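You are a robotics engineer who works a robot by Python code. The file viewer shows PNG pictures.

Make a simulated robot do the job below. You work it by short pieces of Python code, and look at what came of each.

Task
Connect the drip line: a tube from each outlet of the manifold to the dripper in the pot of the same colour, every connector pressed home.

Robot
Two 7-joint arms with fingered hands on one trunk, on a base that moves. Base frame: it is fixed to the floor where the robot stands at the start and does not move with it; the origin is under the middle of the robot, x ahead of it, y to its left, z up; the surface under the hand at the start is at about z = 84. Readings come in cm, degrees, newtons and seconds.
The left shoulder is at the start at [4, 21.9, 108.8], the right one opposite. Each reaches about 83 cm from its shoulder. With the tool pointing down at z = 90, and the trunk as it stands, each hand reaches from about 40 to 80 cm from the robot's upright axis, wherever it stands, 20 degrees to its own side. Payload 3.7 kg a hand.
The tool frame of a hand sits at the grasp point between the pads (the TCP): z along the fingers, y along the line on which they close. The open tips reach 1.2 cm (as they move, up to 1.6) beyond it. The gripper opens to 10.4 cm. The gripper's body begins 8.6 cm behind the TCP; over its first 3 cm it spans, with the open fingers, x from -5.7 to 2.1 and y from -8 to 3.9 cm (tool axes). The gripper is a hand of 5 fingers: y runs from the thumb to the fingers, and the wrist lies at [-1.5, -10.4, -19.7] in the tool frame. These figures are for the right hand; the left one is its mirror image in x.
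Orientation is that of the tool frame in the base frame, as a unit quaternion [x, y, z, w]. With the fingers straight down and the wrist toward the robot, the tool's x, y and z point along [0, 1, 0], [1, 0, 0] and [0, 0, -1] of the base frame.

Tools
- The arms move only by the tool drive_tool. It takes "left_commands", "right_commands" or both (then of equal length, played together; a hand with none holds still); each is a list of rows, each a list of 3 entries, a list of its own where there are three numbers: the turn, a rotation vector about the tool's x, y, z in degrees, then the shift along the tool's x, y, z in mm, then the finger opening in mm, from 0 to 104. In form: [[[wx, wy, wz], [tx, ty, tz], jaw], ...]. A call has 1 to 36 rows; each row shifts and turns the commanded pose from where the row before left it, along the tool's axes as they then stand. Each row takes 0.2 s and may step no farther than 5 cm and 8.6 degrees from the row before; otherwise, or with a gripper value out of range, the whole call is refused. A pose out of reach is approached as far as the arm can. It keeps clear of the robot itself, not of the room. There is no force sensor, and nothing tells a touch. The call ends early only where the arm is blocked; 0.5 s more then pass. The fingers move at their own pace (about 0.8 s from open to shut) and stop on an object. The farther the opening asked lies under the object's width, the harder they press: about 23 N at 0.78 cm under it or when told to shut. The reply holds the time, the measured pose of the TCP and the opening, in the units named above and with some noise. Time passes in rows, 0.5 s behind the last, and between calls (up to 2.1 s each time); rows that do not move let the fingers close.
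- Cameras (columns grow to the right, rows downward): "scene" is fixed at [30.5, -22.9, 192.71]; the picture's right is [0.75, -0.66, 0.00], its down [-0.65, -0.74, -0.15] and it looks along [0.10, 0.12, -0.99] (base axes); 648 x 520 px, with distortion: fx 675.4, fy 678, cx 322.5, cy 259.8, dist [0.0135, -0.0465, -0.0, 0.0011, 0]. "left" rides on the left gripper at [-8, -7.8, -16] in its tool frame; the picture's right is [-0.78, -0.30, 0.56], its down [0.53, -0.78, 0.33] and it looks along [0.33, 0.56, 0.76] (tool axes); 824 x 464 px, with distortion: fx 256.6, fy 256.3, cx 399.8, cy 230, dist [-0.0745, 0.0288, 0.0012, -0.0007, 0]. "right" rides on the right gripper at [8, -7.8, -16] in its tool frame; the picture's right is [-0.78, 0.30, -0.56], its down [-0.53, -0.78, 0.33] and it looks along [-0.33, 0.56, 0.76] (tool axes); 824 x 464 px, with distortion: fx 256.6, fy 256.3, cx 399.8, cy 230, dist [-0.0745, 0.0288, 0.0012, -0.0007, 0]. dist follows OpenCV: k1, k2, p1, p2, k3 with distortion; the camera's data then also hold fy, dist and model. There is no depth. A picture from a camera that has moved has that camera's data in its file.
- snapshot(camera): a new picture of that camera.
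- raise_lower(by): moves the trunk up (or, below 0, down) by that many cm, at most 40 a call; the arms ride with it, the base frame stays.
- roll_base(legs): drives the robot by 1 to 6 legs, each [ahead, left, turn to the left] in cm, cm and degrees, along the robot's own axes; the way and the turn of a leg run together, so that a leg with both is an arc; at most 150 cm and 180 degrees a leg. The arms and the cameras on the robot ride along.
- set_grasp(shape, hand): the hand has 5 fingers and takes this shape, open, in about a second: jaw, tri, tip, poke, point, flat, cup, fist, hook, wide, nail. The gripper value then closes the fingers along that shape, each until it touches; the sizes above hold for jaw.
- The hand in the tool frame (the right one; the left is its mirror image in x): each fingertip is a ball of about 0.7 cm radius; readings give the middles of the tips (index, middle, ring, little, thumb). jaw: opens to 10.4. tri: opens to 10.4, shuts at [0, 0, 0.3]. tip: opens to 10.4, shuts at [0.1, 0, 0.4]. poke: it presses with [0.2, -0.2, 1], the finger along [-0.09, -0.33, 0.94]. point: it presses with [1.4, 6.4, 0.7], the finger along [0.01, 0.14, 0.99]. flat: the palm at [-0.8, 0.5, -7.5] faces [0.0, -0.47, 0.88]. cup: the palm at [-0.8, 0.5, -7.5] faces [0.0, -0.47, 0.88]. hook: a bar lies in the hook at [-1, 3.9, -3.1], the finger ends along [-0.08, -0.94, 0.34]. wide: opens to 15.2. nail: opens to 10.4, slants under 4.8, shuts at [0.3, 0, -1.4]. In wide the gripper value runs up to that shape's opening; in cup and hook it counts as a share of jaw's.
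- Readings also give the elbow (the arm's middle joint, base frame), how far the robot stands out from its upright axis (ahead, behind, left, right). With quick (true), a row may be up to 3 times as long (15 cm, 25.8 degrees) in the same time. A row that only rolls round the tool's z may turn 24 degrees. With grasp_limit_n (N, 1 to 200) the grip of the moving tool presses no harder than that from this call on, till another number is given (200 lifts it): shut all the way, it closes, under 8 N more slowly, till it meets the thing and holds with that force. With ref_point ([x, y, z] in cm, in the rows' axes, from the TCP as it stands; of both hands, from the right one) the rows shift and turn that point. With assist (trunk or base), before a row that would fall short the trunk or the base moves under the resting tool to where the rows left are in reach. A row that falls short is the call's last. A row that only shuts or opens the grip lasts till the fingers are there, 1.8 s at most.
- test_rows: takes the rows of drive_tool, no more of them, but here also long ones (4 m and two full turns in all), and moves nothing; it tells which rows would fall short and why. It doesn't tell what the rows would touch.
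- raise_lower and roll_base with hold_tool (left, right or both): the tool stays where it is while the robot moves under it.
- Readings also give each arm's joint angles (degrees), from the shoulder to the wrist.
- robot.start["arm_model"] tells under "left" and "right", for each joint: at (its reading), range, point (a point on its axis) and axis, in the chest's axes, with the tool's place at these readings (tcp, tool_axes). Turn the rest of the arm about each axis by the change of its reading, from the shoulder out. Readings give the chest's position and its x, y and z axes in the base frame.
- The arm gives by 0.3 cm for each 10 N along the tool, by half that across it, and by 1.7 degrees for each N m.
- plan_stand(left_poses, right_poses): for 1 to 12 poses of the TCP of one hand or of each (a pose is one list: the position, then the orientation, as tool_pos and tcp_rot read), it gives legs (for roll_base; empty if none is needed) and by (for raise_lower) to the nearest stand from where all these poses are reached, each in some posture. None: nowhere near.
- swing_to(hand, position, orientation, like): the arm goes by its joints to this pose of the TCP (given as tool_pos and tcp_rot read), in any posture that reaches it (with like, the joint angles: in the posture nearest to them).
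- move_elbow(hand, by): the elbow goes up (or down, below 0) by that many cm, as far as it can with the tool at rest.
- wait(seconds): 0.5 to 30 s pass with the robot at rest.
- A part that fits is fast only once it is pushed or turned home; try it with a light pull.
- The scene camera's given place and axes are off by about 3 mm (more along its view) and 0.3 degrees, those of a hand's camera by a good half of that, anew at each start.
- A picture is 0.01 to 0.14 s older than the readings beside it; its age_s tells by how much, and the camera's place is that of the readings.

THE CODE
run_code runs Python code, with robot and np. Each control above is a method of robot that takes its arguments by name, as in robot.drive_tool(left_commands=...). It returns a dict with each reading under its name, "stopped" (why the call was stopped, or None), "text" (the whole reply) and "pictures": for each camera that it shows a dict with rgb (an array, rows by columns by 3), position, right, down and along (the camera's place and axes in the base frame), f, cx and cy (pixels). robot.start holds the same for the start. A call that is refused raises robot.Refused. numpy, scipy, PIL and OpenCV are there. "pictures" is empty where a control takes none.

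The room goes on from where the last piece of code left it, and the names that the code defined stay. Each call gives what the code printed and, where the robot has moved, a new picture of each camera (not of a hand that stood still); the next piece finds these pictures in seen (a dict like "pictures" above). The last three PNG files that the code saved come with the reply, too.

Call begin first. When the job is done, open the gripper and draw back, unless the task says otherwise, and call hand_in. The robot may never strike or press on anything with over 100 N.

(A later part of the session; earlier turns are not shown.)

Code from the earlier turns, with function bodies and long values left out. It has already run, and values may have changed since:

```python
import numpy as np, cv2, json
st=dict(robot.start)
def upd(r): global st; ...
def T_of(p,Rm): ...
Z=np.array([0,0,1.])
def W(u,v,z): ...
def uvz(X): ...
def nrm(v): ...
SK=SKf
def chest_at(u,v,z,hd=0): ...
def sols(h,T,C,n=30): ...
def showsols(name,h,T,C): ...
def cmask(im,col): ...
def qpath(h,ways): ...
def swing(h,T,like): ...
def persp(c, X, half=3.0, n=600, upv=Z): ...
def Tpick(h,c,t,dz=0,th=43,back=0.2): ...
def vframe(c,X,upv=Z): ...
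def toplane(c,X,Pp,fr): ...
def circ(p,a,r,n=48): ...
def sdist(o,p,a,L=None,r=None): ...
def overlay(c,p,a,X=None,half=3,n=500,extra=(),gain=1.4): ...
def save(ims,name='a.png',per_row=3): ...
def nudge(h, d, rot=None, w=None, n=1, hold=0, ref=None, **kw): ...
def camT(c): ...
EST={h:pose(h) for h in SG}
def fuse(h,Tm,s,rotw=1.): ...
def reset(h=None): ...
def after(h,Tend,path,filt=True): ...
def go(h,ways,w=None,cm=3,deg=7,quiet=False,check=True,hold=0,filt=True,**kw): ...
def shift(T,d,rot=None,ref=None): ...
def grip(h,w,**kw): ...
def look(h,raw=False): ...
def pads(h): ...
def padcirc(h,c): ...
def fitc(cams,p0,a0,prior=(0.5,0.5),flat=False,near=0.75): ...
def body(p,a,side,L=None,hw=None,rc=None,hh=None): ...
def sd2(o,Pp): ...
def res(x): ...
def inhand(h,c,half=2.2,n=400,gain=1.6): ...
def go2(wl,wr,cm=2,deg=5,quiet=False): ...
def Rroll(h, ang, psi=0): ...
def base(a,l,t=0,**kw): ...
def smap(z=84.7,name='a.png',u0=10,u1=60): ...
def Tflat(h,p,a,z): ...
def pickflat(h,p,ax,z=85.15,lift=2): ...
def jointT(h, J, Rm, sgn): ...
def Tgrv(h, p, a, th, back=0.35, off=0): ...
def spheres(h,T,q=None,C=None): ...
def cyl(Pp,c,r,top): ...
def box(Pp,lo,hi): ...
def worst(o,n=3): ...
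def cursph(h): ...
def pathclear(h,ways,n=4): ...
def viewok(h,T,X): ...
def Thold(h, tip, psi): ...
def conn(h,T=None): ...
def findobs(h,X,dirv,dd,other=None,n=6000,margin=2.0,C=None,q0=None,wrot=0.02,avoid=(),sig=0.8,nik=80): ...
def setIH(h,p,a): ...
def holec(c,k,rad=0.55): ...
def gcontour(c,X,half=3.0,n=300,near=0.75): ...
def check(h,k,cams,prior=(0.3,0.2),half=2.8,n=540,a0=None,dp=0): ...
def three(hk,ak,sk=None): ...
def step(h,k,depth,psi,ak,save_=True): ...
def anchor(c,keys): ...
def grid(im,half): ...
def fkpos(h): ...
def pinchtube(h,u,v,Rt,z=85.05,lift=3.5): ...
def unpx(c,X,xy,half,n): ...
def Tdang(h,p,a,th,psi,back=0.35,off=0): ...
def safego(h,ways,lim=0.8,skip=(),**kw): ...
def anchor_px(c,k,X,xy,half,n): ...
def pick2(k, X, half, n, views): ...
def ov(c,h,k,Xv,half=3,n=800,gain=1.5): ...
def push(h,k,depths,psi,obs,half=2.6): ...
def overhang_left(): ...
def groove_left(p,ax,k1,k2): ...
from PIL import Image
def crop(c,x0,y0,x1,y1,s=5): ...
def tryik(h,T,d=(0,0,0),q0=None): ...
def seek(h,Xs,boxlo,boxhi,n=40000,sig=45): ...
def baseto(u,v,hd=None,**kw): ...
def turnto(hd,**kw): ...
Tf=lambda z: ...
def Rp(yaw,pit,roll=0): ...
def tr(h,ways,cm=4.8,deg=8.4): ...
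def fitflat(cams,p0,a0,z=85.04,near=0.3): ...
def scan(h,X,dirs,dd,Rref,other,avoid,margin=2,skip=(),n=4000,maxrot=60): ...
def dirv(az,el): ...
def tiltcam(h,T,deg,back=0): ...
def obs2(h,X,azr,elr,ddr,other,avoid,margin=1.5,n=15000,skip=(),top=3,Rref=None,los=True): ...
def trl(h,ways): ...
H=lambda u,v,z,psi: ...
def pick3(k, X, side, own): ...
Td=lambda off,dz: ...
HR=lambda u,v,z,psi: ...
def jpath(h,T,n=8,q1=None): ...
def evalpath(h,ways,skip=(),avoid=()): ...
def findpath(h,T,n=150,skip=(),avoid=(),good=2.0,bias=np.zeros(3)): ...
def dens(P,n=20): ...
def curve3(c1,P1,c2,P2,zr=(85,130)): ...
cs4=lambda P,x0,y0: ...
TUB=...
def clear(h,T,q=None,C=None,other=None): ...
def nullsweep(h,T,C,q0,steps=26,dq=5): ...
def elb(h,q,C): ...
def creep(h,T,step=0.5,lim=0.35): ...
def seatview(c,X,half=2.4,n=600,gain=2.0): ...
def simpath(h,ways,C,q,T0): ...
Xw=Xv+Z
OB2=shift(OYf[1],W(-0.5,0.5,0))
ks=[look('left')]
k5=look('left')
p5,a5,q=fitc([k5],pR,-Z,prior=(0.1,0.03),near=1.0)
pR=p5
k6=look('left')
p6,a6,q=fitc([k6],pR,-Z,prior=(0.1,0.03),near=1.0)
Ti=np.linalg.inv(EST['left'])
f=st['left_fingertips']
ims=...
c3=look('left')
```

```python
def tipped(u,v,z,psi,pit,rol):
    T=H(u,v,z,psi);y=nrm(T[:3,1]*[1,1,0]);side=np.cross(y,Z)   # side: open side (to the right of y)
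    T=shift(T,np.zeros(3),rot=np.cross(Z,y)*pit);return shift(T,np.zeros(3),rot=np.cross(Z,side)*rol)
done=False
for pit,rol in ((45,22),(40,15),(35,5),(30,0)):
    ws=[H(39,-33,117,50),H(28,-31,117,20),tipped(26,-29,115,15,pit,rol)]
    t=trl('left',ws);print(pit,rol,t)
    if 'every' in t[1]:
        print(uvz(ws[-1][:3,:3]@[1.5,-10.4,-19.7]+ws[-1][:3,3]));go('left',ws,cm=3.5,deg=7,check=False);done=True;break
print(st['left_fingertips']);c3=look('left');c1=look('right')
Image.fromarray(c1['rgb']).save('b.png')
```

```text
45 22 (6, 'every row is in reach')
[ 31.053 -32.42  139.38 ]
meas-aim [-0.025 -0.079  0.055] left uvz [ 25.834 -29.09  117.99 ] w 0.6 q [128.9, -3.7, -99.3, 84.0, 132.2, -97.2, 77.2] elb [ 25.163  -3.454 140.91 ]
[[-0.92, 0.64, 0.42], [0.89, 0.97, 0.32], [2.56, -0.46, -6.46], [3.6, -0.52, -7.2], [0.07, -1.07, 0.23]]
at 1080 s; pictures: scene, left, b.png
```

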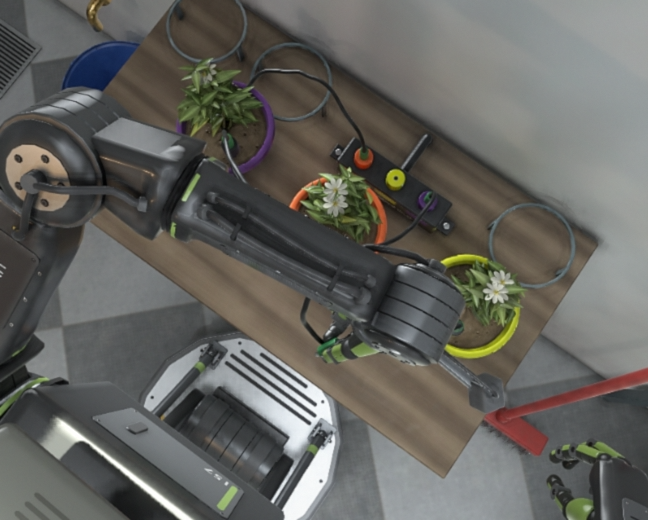

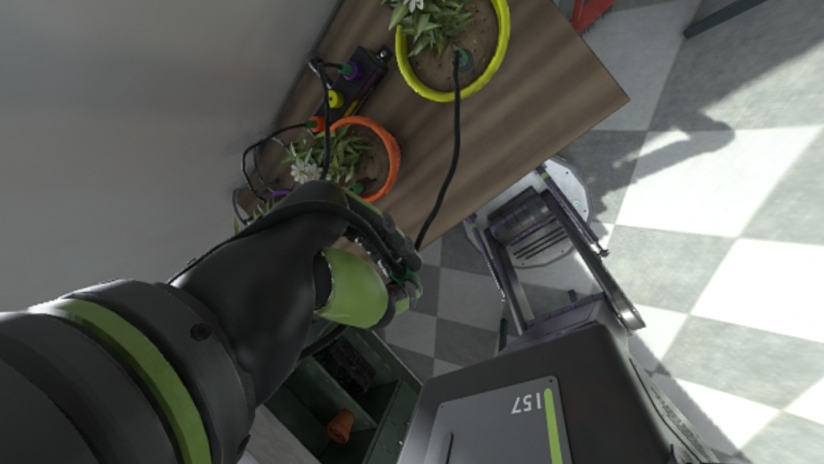

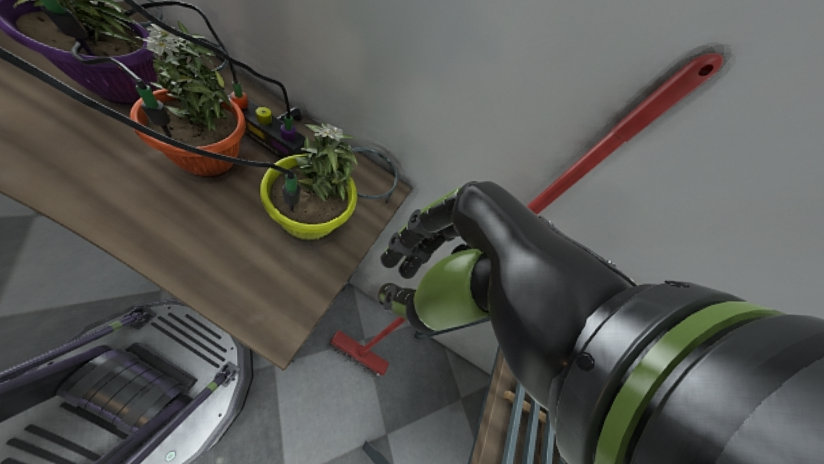

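```python
for Tv in (T_of(W(27,-54,114),Rroll('right',78,30)),T_of(W(30,-54,114),Rroll('right',70,20)),T_of(W(33,-54,114),Rroll('right',60,10))):
    t=trl('right',[Tv]);pc=pathclear('right',[Tv]);print(t,pc)
    if 'every' in t[1] and pc[1][0][1]>2: go('right',Tv,cm=4,deg=8,check=False);break
print(st['left_fingertips']);c1=look('right');s_=look('scene')
Image.fromarray(cv2.resize(c1['rgb'],None,fx=2,fy=2,interpolation=cv2.INTER_CUBIC)).save('b.png');Image.fromarray(crop(s_,260,200,520,420,5)).save('a.png')
```

```text
(3, 'every row is in reach') (True, [('bench2', 10.8), ('arm', 12.7), ('plY', 14.4), ('plugdY', 17.7)], array([ 132.,  101., -134.,   99.,  163.,  -80.,   -7.]))
meas-aim [-0.08  -0.117  0.13 ] right uvz [ 26.92  -54.117 114.13 ] w 0.88 q [121.3, 99.9, -123.9, 100.0, 164.9, -79.9, -7.6] elb [ -1.698 -75.148 117.8  ]
[[-0.92, 0.64, 0.42], [0.89, 0.97, 0.32], [2.56, -0.46, -6.46], [3.6, -0.52, -7.2], [-0.11, -1.01, 0.2]]
at 1086 s; pictures: scene, right, b.png, a.png
```

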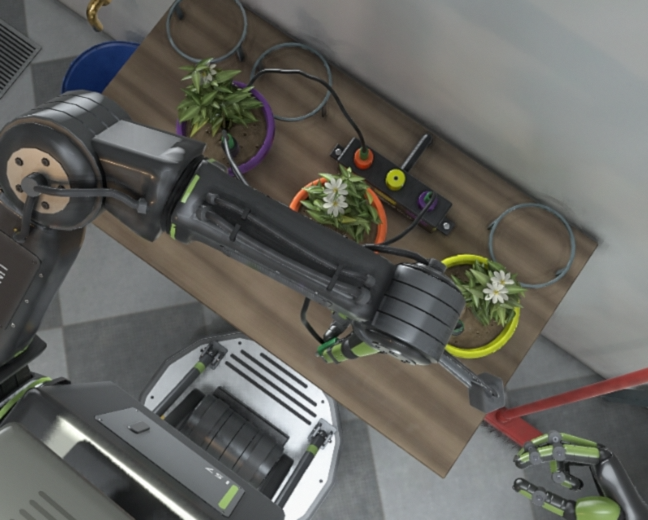

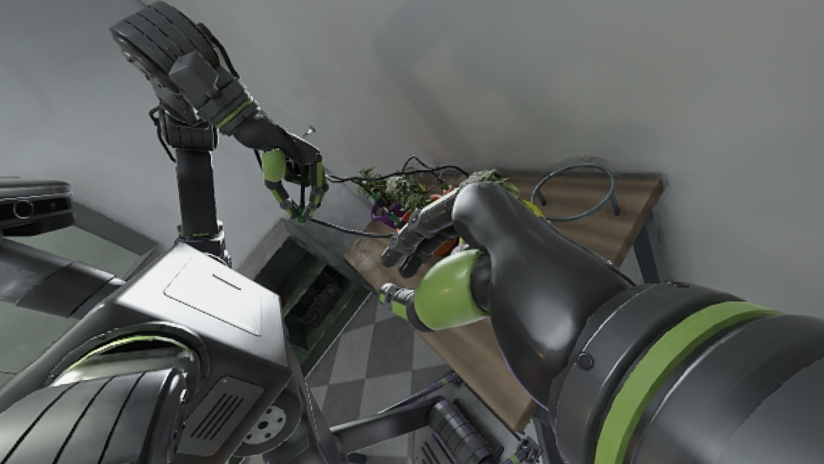

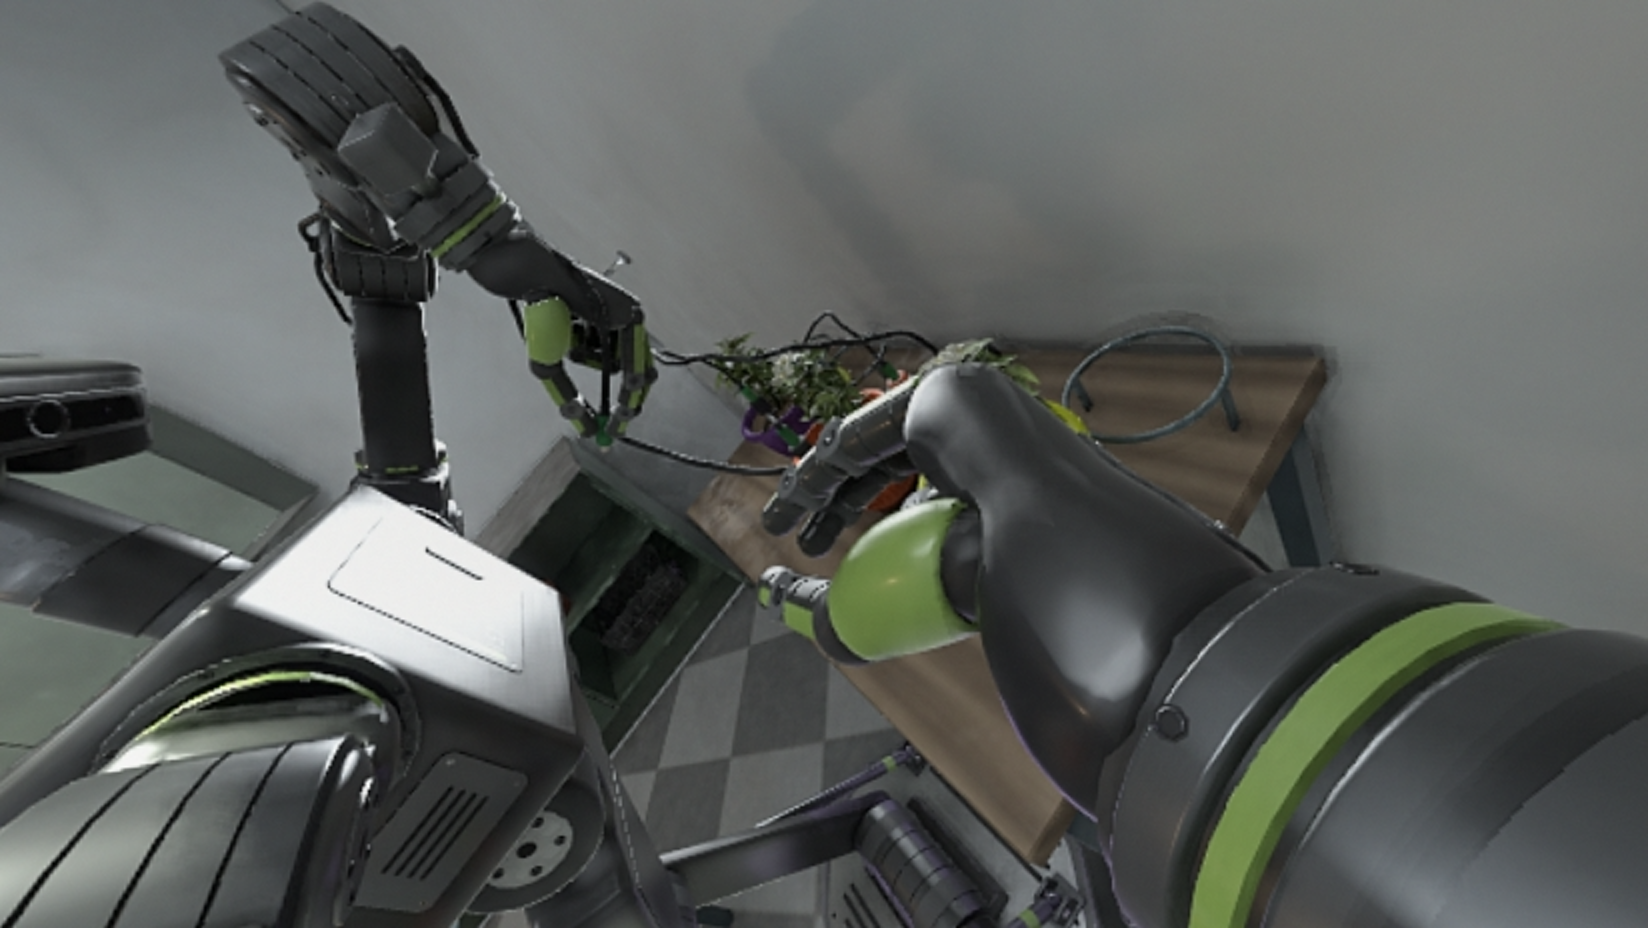

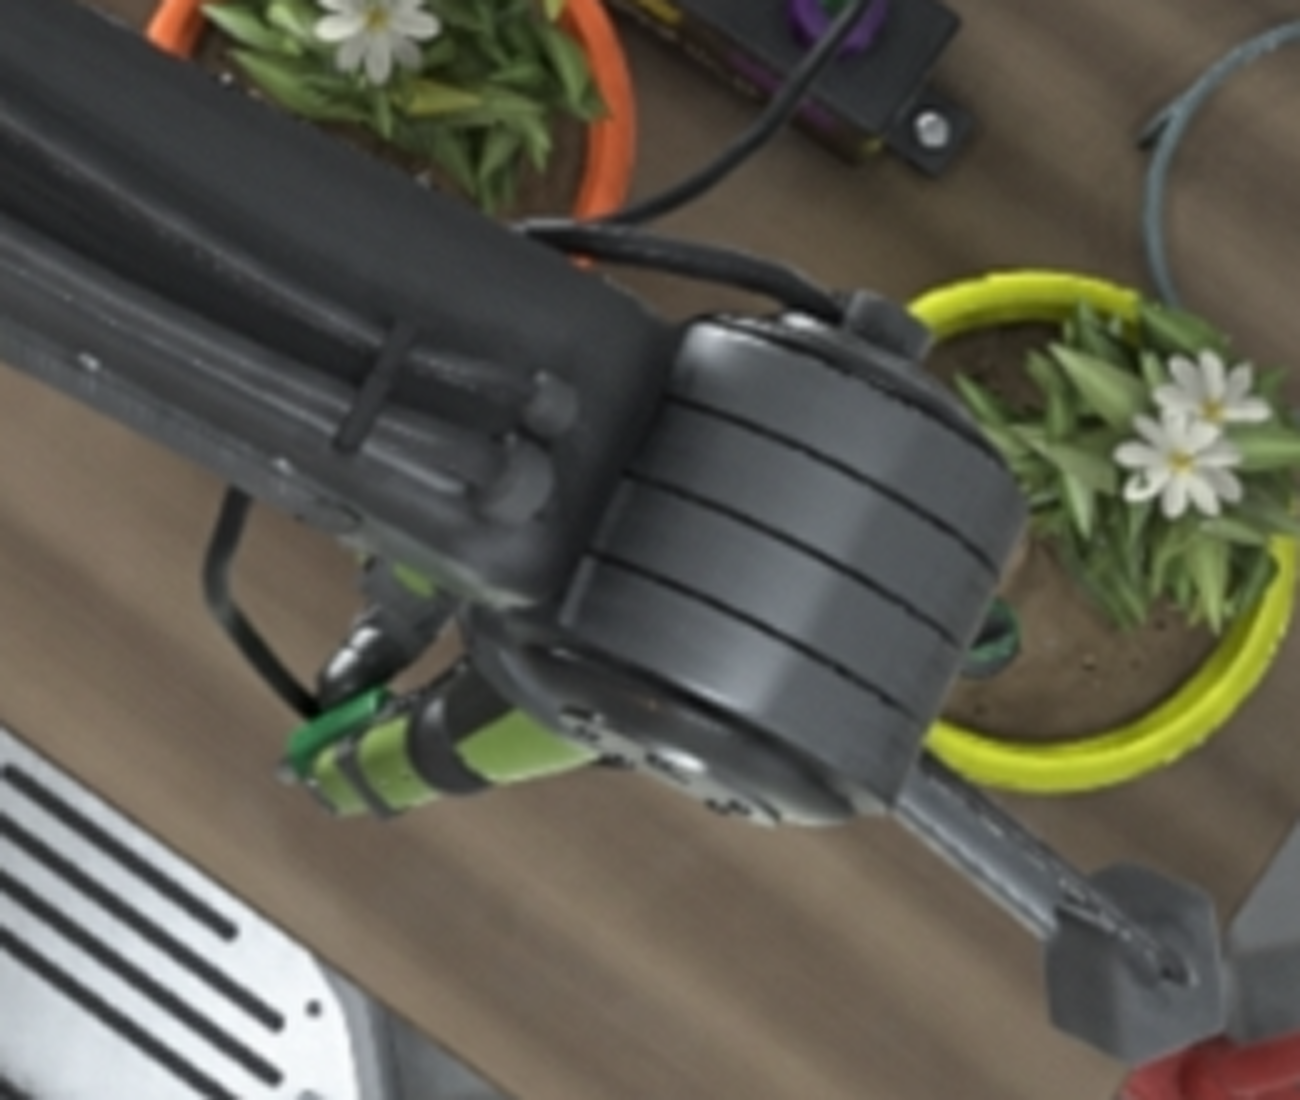

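```python
def tryways(h,opts,lim=1.5,**kw):
    for ws in opts:
        t=trl(h,ws);pc=pathclear(h,ws);print(t,pc)
        if 'every' in t[1] and pc[1][0][1]>lim: go(h,ws,check=False,**kw);return True
    return False
tryways('left',[[H(25,-26,112,50),H(24,-15,110,60)],[H(26,-26,112,50),H(26,-15,110,65)],[H(27,-26,114,50),H(28,-15,114,65)]],cm=3,deg=8)
print(st['left_fingertips']);c1=look('right');c3=look('left')
Image.fromarray(cv2.resize(c1['rgb'][:330,100:600],None,fx=3,fy=3,interpolation=cv2.INTER_CUBIC)).save('b.png')
```

```text
(4, 'every row is in reach') (True, [('tP', 3.9), ('plO', 13.6), ('plugdO', 14.3), ('tO', 15.1)], array([112.,  57., -88., 137., 111., -56.,  26.]))
meas-aim [-0.057  0.181 -0.035] left uvz [ 23.835 -14.728 112.9  ] w 0.63 q [106.8, 57.2, -81.5, 137.6, 109.4, -58.6, 28.0] elb [ 18.141  25.911 126.58 ]
[[-0.92, 0.64, 0.42], [0.89, 0.97, 0.32], [2.56, -0.46, -6.46], [3.6, -0.52, -7.2], [-0.02, -1.05, 0.16]]
at 1092 s; pictures: scene, left, b.png
```

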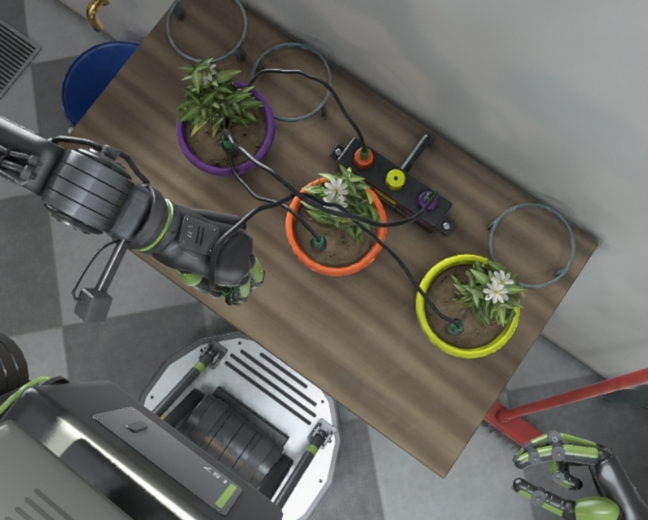

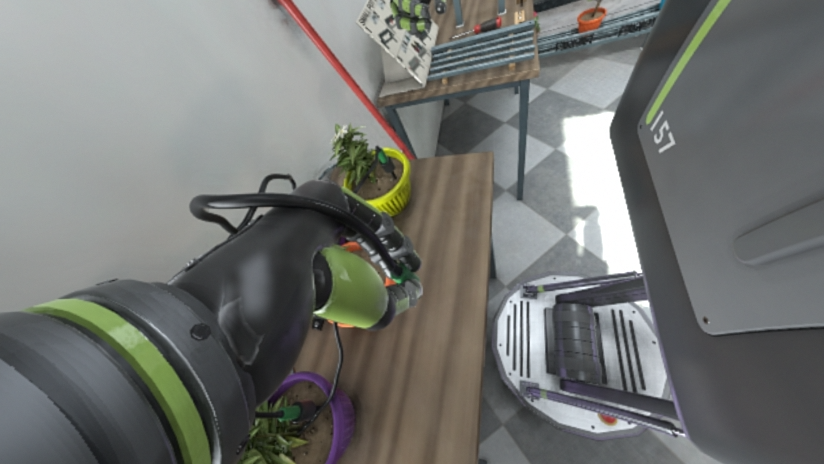

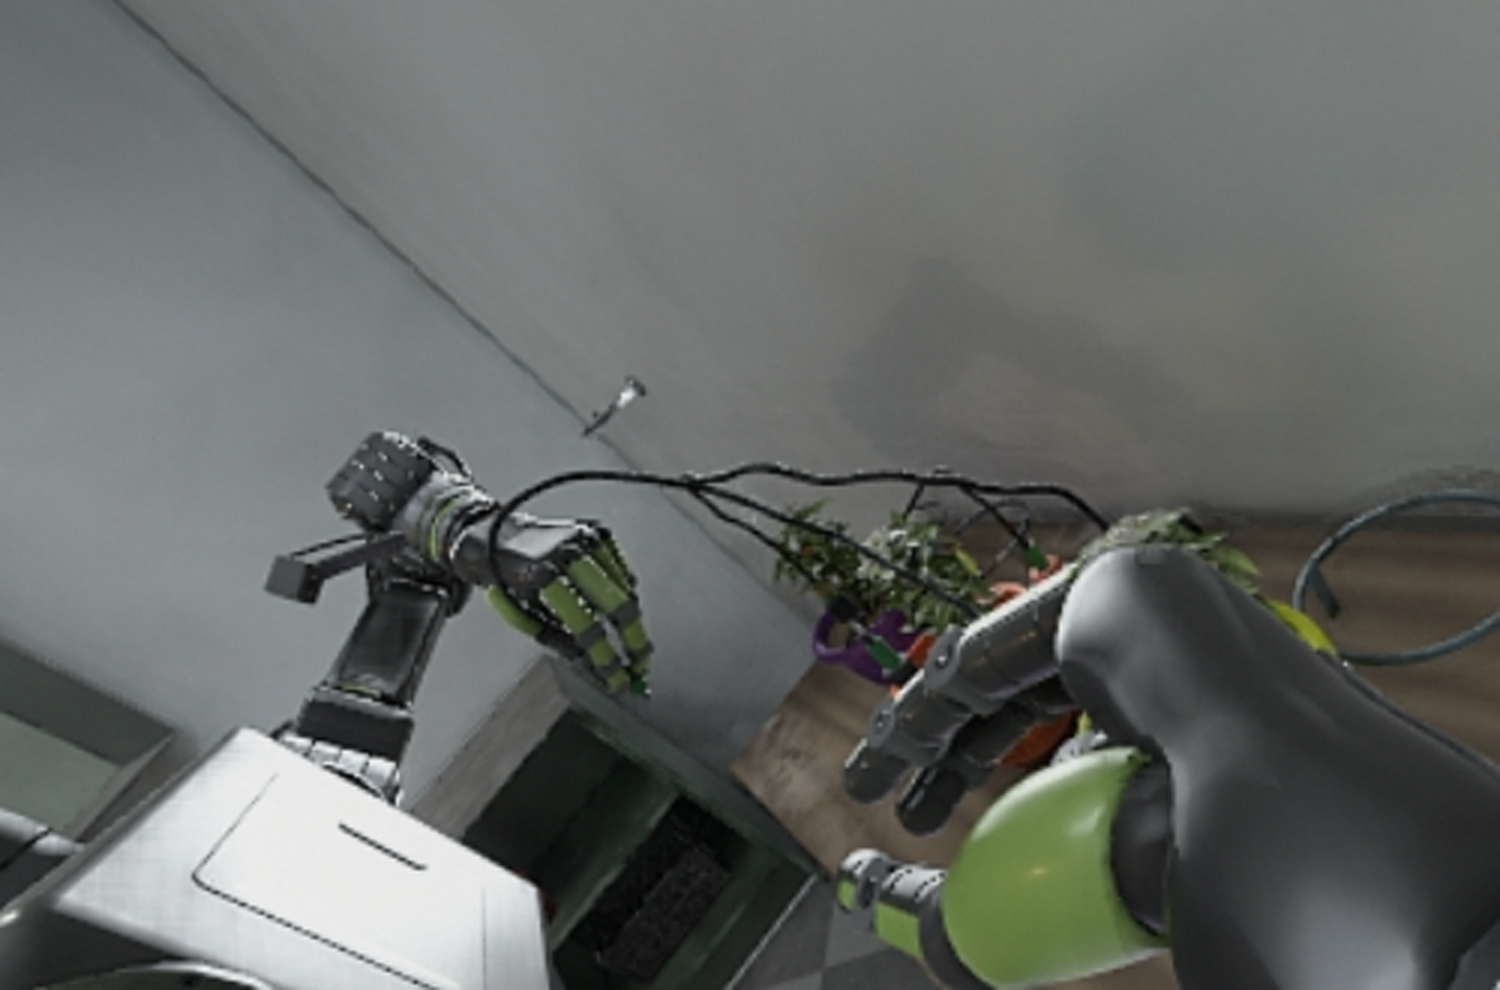

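```python
tryways('left',[[H(25,-16,115,20),H(25,-17,118,-25)],[H(25,-16,115,20),H(26,-18,118,-15)],[H(26,-18,116,20),H(28,-21,119,-10)]],cm=3,deg=8)
print(st['left_fingertips']);c1=look('right');c3=look('left')
Image.fromarray(cv2.resize(c1['rgb'][:330,100:600],None,fx=3,fy=3,interpolation=cv2.INTER_CUBIC)).save('b.png')
```

```text
(4, 'every row is in reach') (True, [('tP', 4.4), ('plO', 13.9), ('plugdO', 14.8), ('tO', 15.5)], array([144.,  27., -87., 134., 107., -91., 135.]))
meas-aim [-0.046 -0.014  0.015] left uvz [ 24.853 -17.114 120.95 ] w 0.61 q [144.8, 26.4, -88.1, 134.3, 107.7, -90.9, 135.1] elb [ 17.178  12.316 145.   ]
[[-0.92, 0.64, 0.42], [0.84, 1.09, 0.36], [2.56, -0.46, -6.46], [3.6, -0.52, -7.2], [-0.02, -1.05, 0.16]]
at 1096 s; pictures: scene, left, b.png
```

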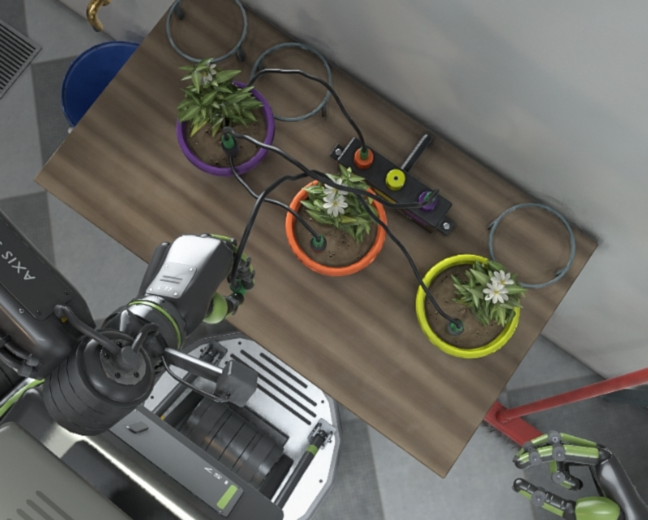

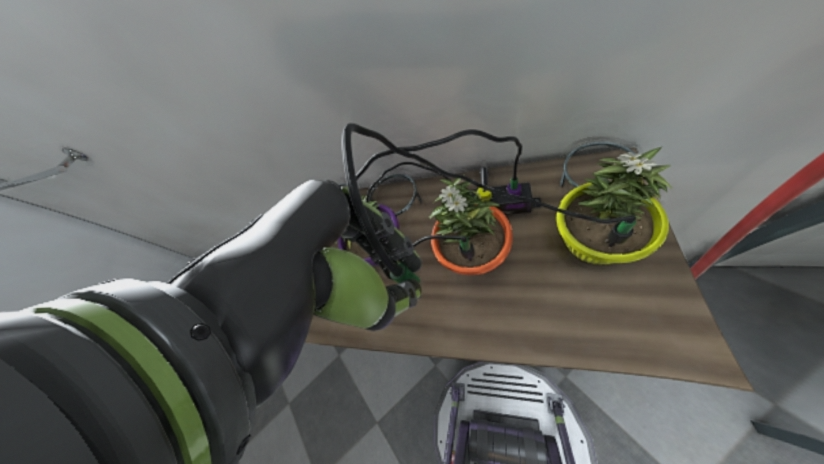

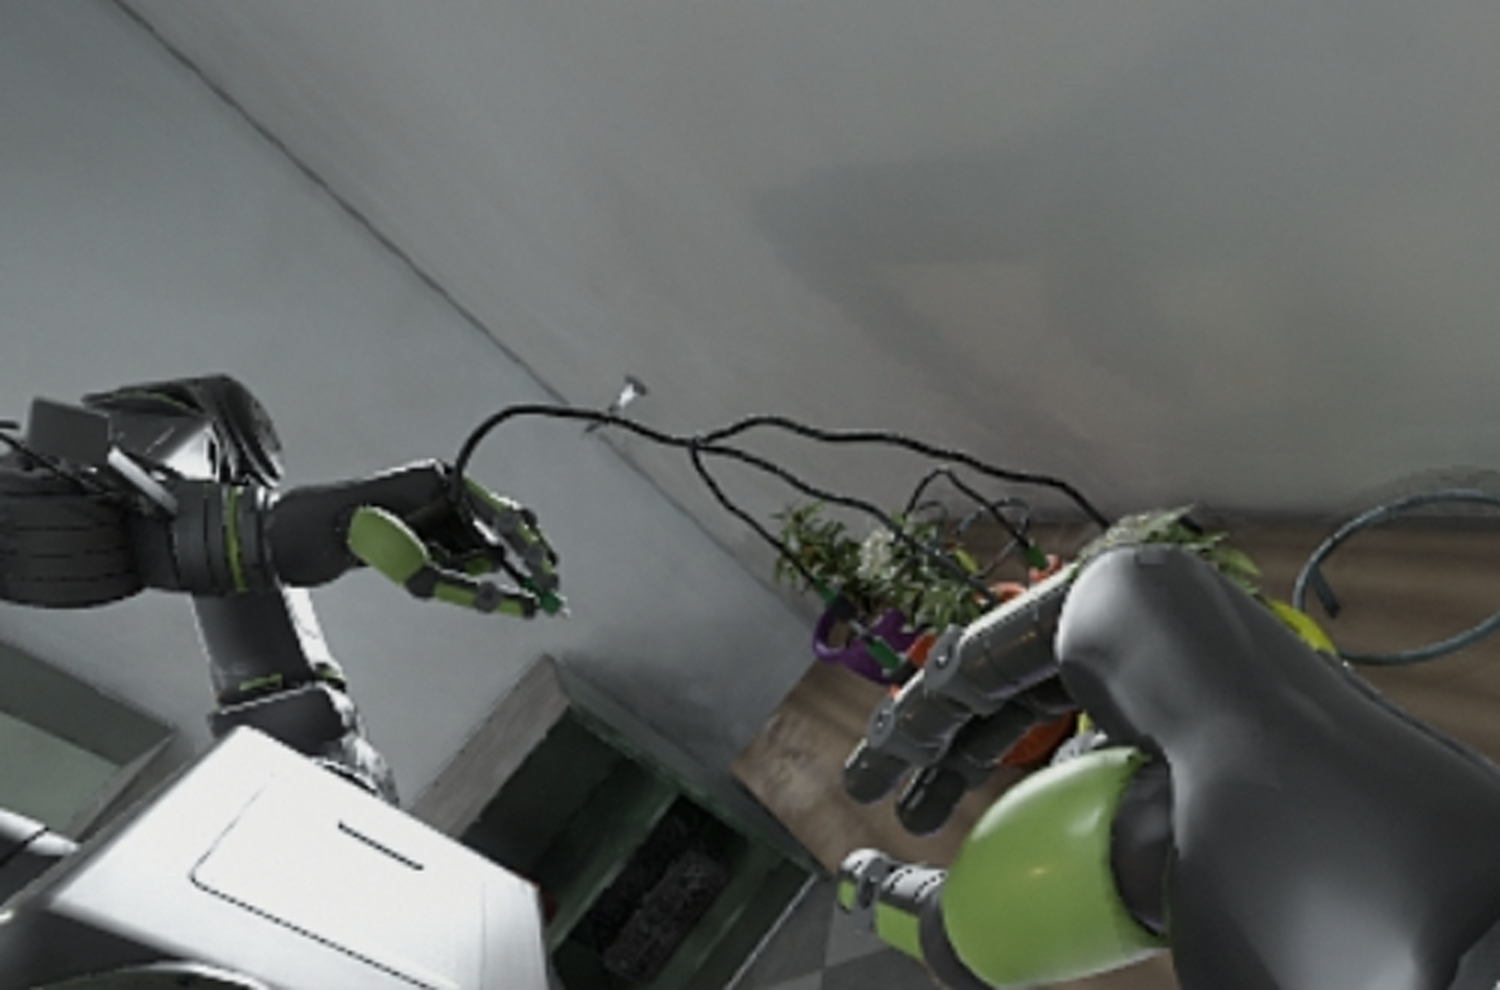

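```python
tryways('left',[[tipped(27,-21,z,-15,-18,15),tipped(42,-29,z-3,15,-15,15)] for z in (131,128,125,122)],cm=3.5,deg=8)
print(st['left_fingertips']);c1=look('right');c3=look('left')
Image.fromarray(cv2.resize(c1['rgb'][:330,100:600],None,fx=3,fy=3,interpolation=cv2.INTER_CUBIC)).save('b.png')
```

```text
(4, 'every row is in reach') (True, [('tP', 9.5), ('plO', 19.8), ('wall', 19.9), ('plugdO', 21.8)], array([132.,  13., -89.,  94.,  85., -77.,  67.]))
meas-aim [-0.07  -0.091  0.055] left uvz [ 41.789 -29.102 130.99 ] w 0.44 q [132.3, 13.4, -87.7, 94.7, 84.4, -77.2, 68.1] elb [ 23.147   5.861 142.37 ]
[[-0.92, 0.64, 0.42], [0.84, 1.09, 0.36], [2.56, -0.46, -6.46], [3.6, -0.52, -7.2], [-0.17, -0.99, 0.35]]
at 1102 s; pictures: scene, left, b.png
```

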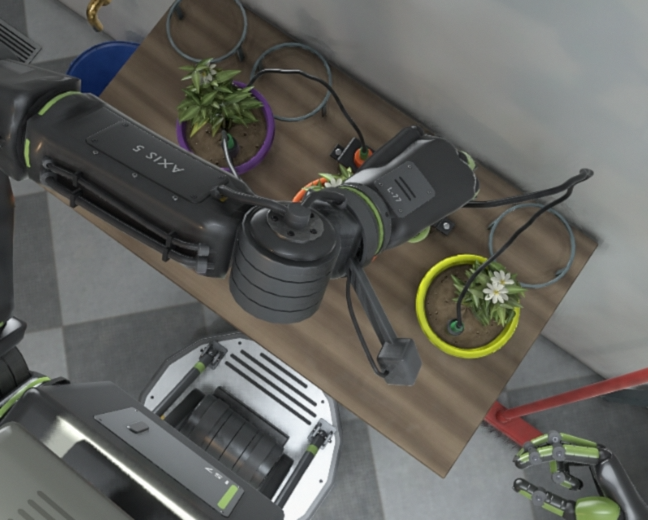

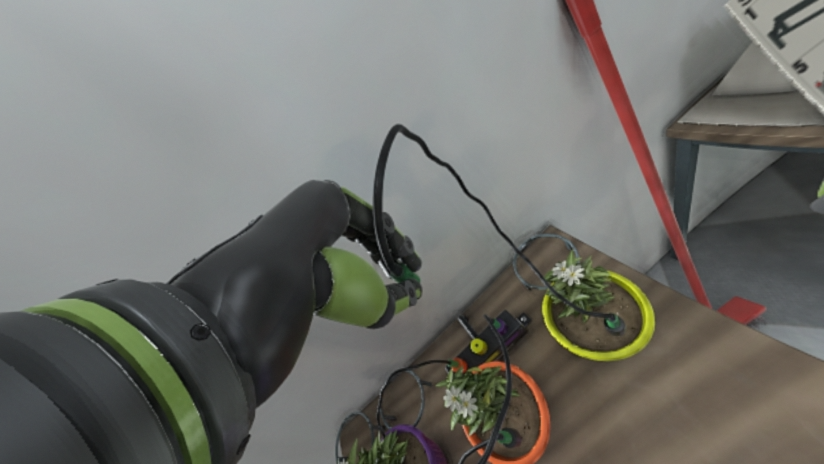

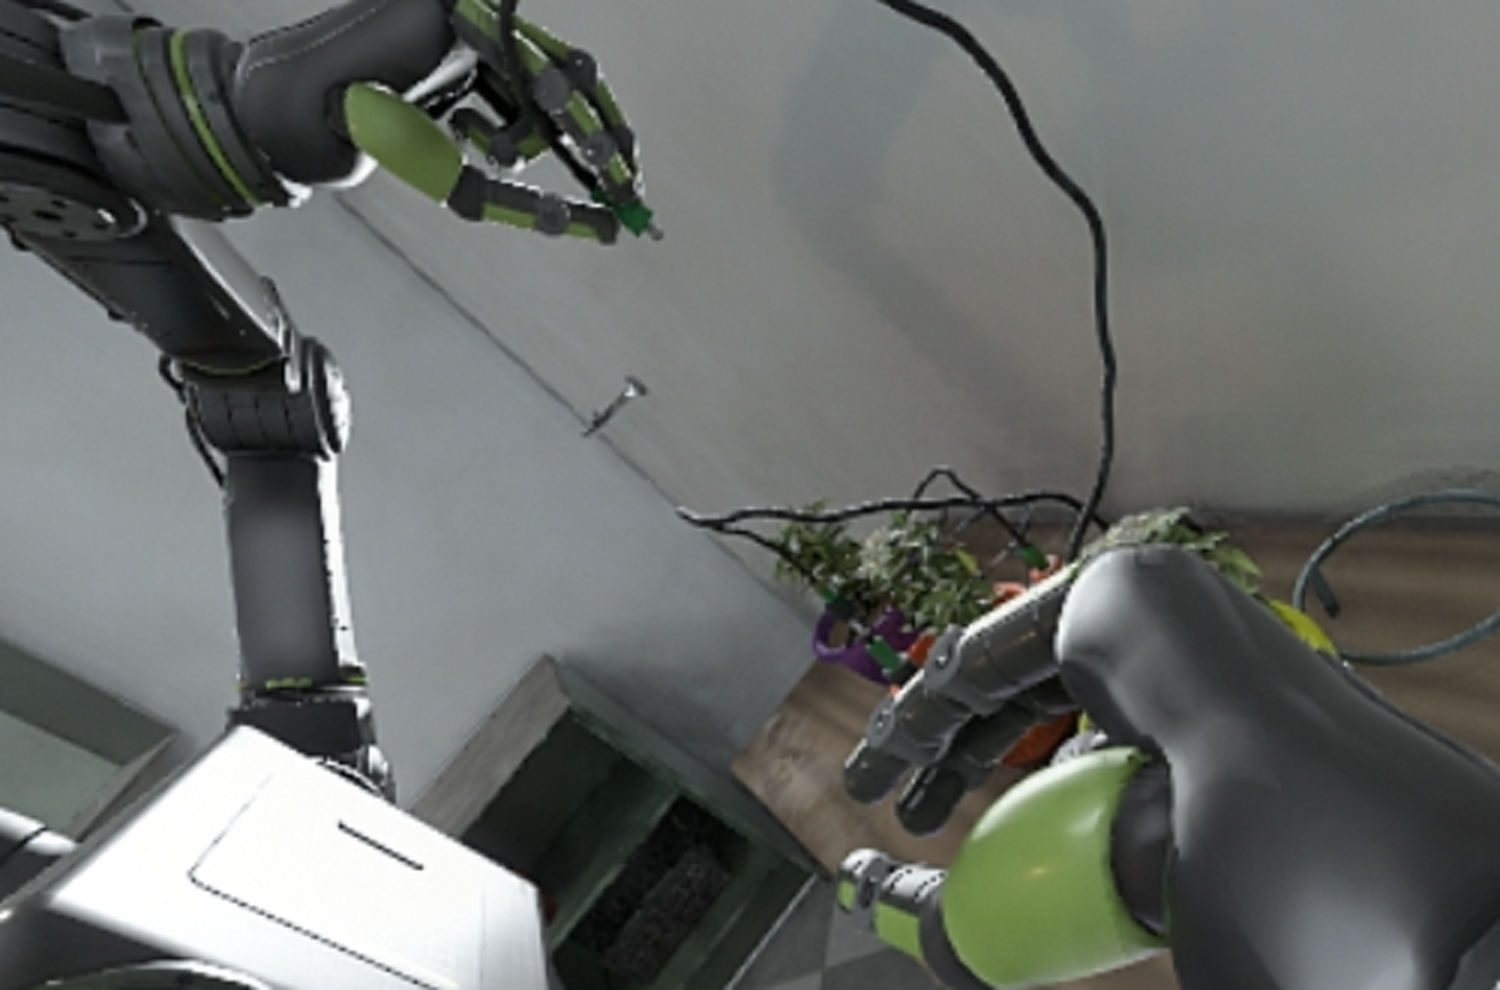

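```python
tryways('left',[[H(50,-24,117,45),H(53,-21.6,106,62),H(53.1,-21.6,94.5,65)]],lim=0.8,cm=3.5,deg=8)
print(st['left_fingertips']);c1=look('right');c3=look('left');s_=look('scene')
Image.fromarray(cv2.resize(c1['rgb'][:330,100:600],None,fx=3,fy=3,interpolation=cv2.INTER_CUBIC)).save('b.png')
save([ov(c3,'left','mY',Xw+Z,half=4,n=600),ov(s_,'left','mY',Xw+Z,half=4,n=600)])
```

```text
(4, 'every row is in reach') (True, [('plO', 1.7), ('tP', 2.5), ('plugmP', 3.6), ('plugmO', 3.7)], array([ 81.,  18., -82.,  61., 109., -62., -26.]))
meas-aim [0.094 0.218 0.055] left uvz [ 53.095 -21.281  97.49 ] w 0.52 q [81.0, 18.8, -82.1, 61.1, 108.3, -62.0, -25.8] elb [ 30.791   8.837 116.75 ]
[[-0.92, 0.64, 0.42], [0.84, 1.09, 0.36], [2.56, -0.46, -6.46], [3.6, -0.52, -7.2], [-0.17, -0.99, 0.35]]
at 1105 s; pictures: scene, left, b.png, a.png
```

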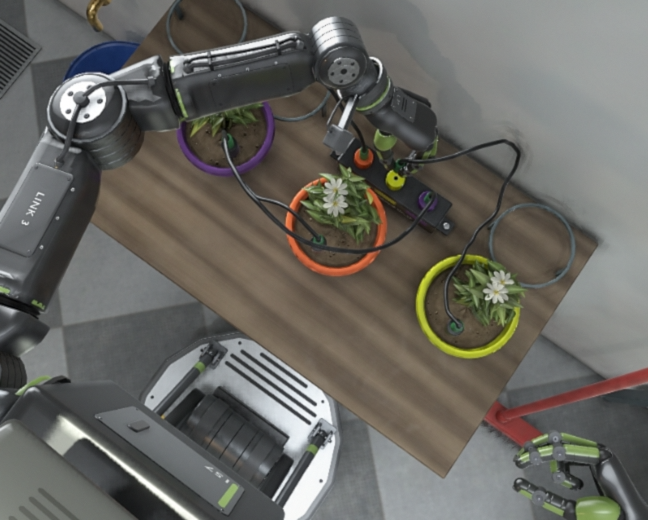

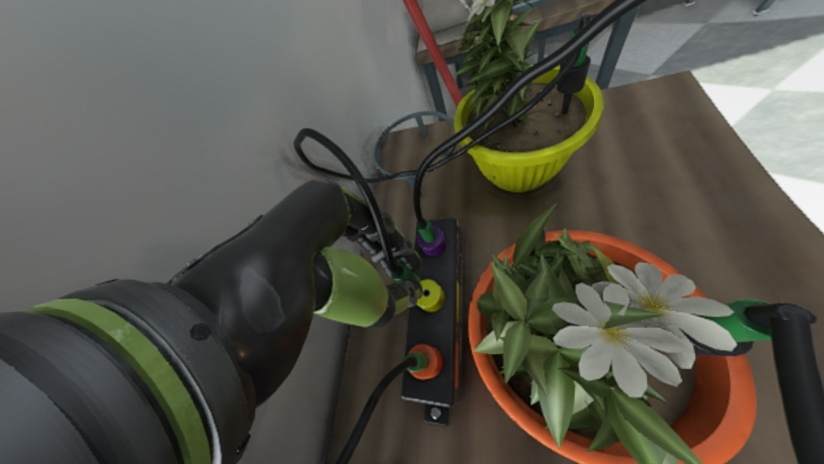

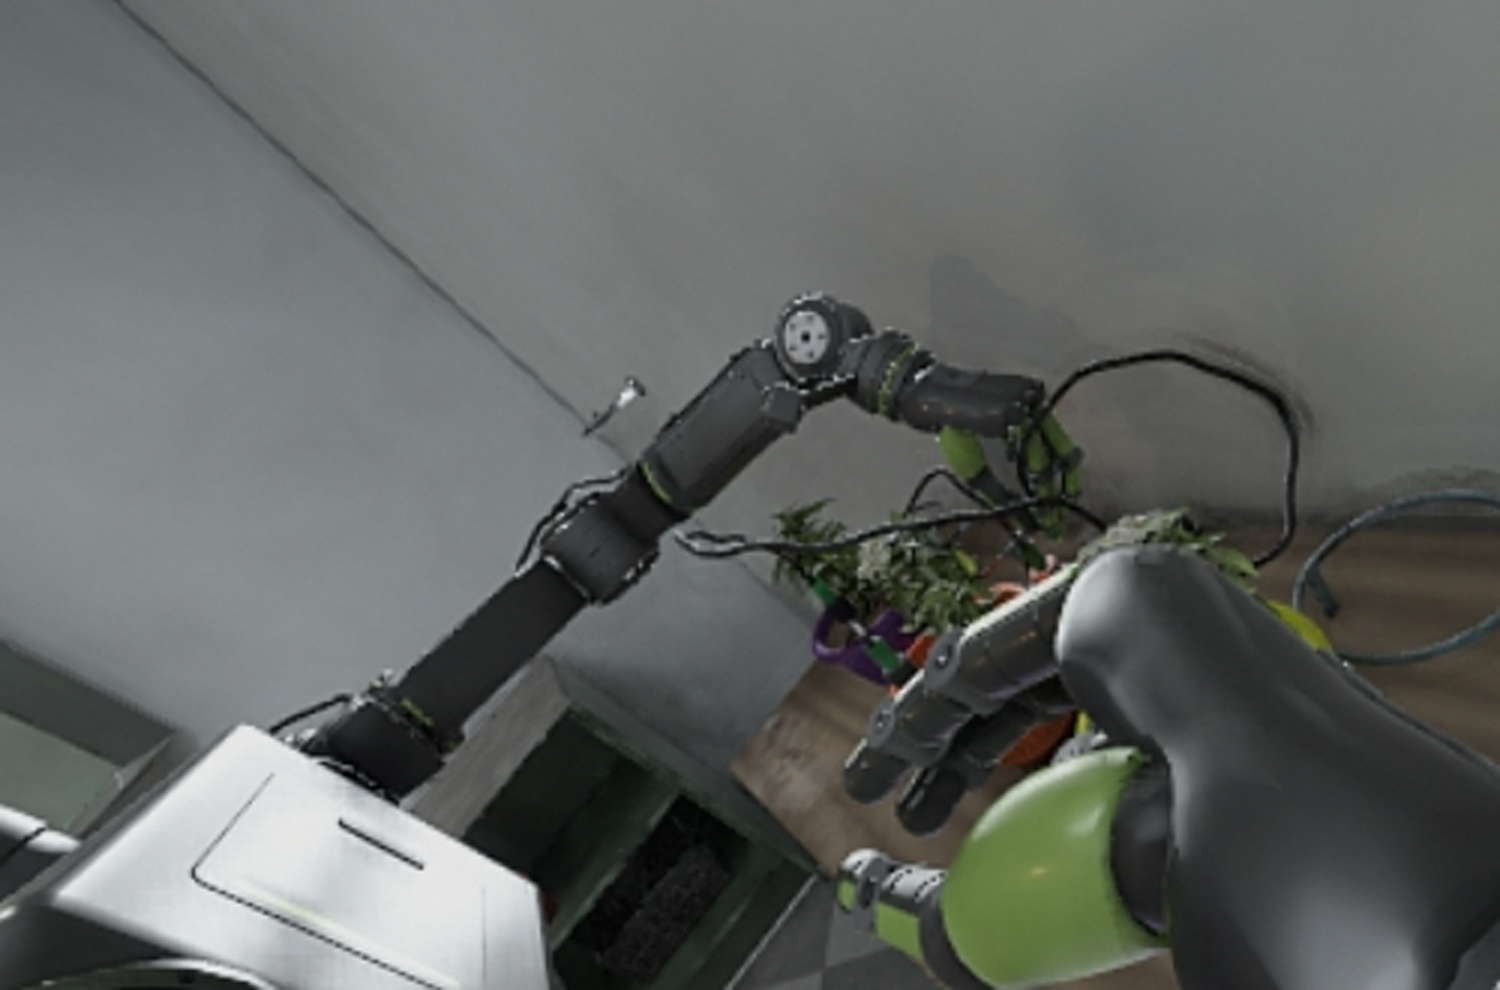

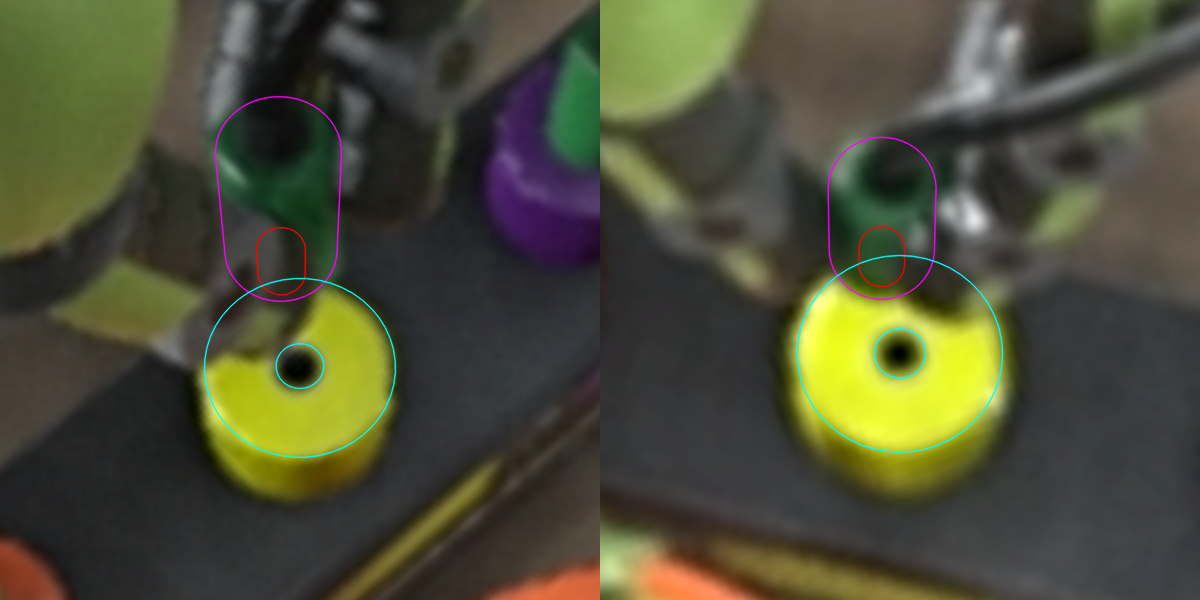

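```python
TUB['tY']=dens([(53,-21.6,98),(53,-23,104),(57,-27,109),(63,-31,108),(62,-34,101),(52,-35,97),(44,-36,99),(38.4,-41,102)],4)
OB3=shift(OB2,W(-1.5,-0.5,0))
m,wr=findpath('right',OB3,n=150,good=3.0,bias=W(-2,-2,3));print(m,[uvz(T[:3,3]).round(0) for T in wr])
del TUB['tY']
if m>2:
    go('right',wr,cm=4,deg=8,check=False)
    go('left',Thold('left',SK['mY']+1.3*Z,65),cm=1.2,check=False)
print(st['left_fingertips'])
v1=look('right');c3=look('left');s_=look('scene')
save([ov(v1,'left','mY',Xw,gain=1.9),ov(c3,'left','mY',Xw,gain=2.0)],'b.png');save([ov(s_,'left','mY',Xw,n=600),cv2.resize(inhand('left',c3),(600,600))])
```

```text
2.6144179391631326 [array([ 27., -44., 113.]), array([ 40., -44., 115.]), array([ 48., -33., 112.])]
meas-aim [-0.079  0.078 -0.029] right uvz [ 48.052 -33.406 112.01 ] w 0.88 q [80.2, 62.4, -92.2, 133.0, -15.9, -38.1, 36.7] elb [ 17.092 -70.413 118.48 ]
meas-aim [ 0.011 -0.002  0.005] left uvz [ 52.997 -21.515  95.43 ] w 0.52 q [78.7, 18.3, -81.9, 60.5, 107.6, -60.5, -27.5] elb [ 30.566   8.758 115.73 ]
[[-0.92, 0.64, 0.42], [0.84, 1.09, 0.36], [2.56, -0.46, -6.46], [3.6, -0.52, -7.2], [-0.17, -0.99, 0.35]]
at 1111 s; pictures: scene, right, left, b.png, a.png
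```

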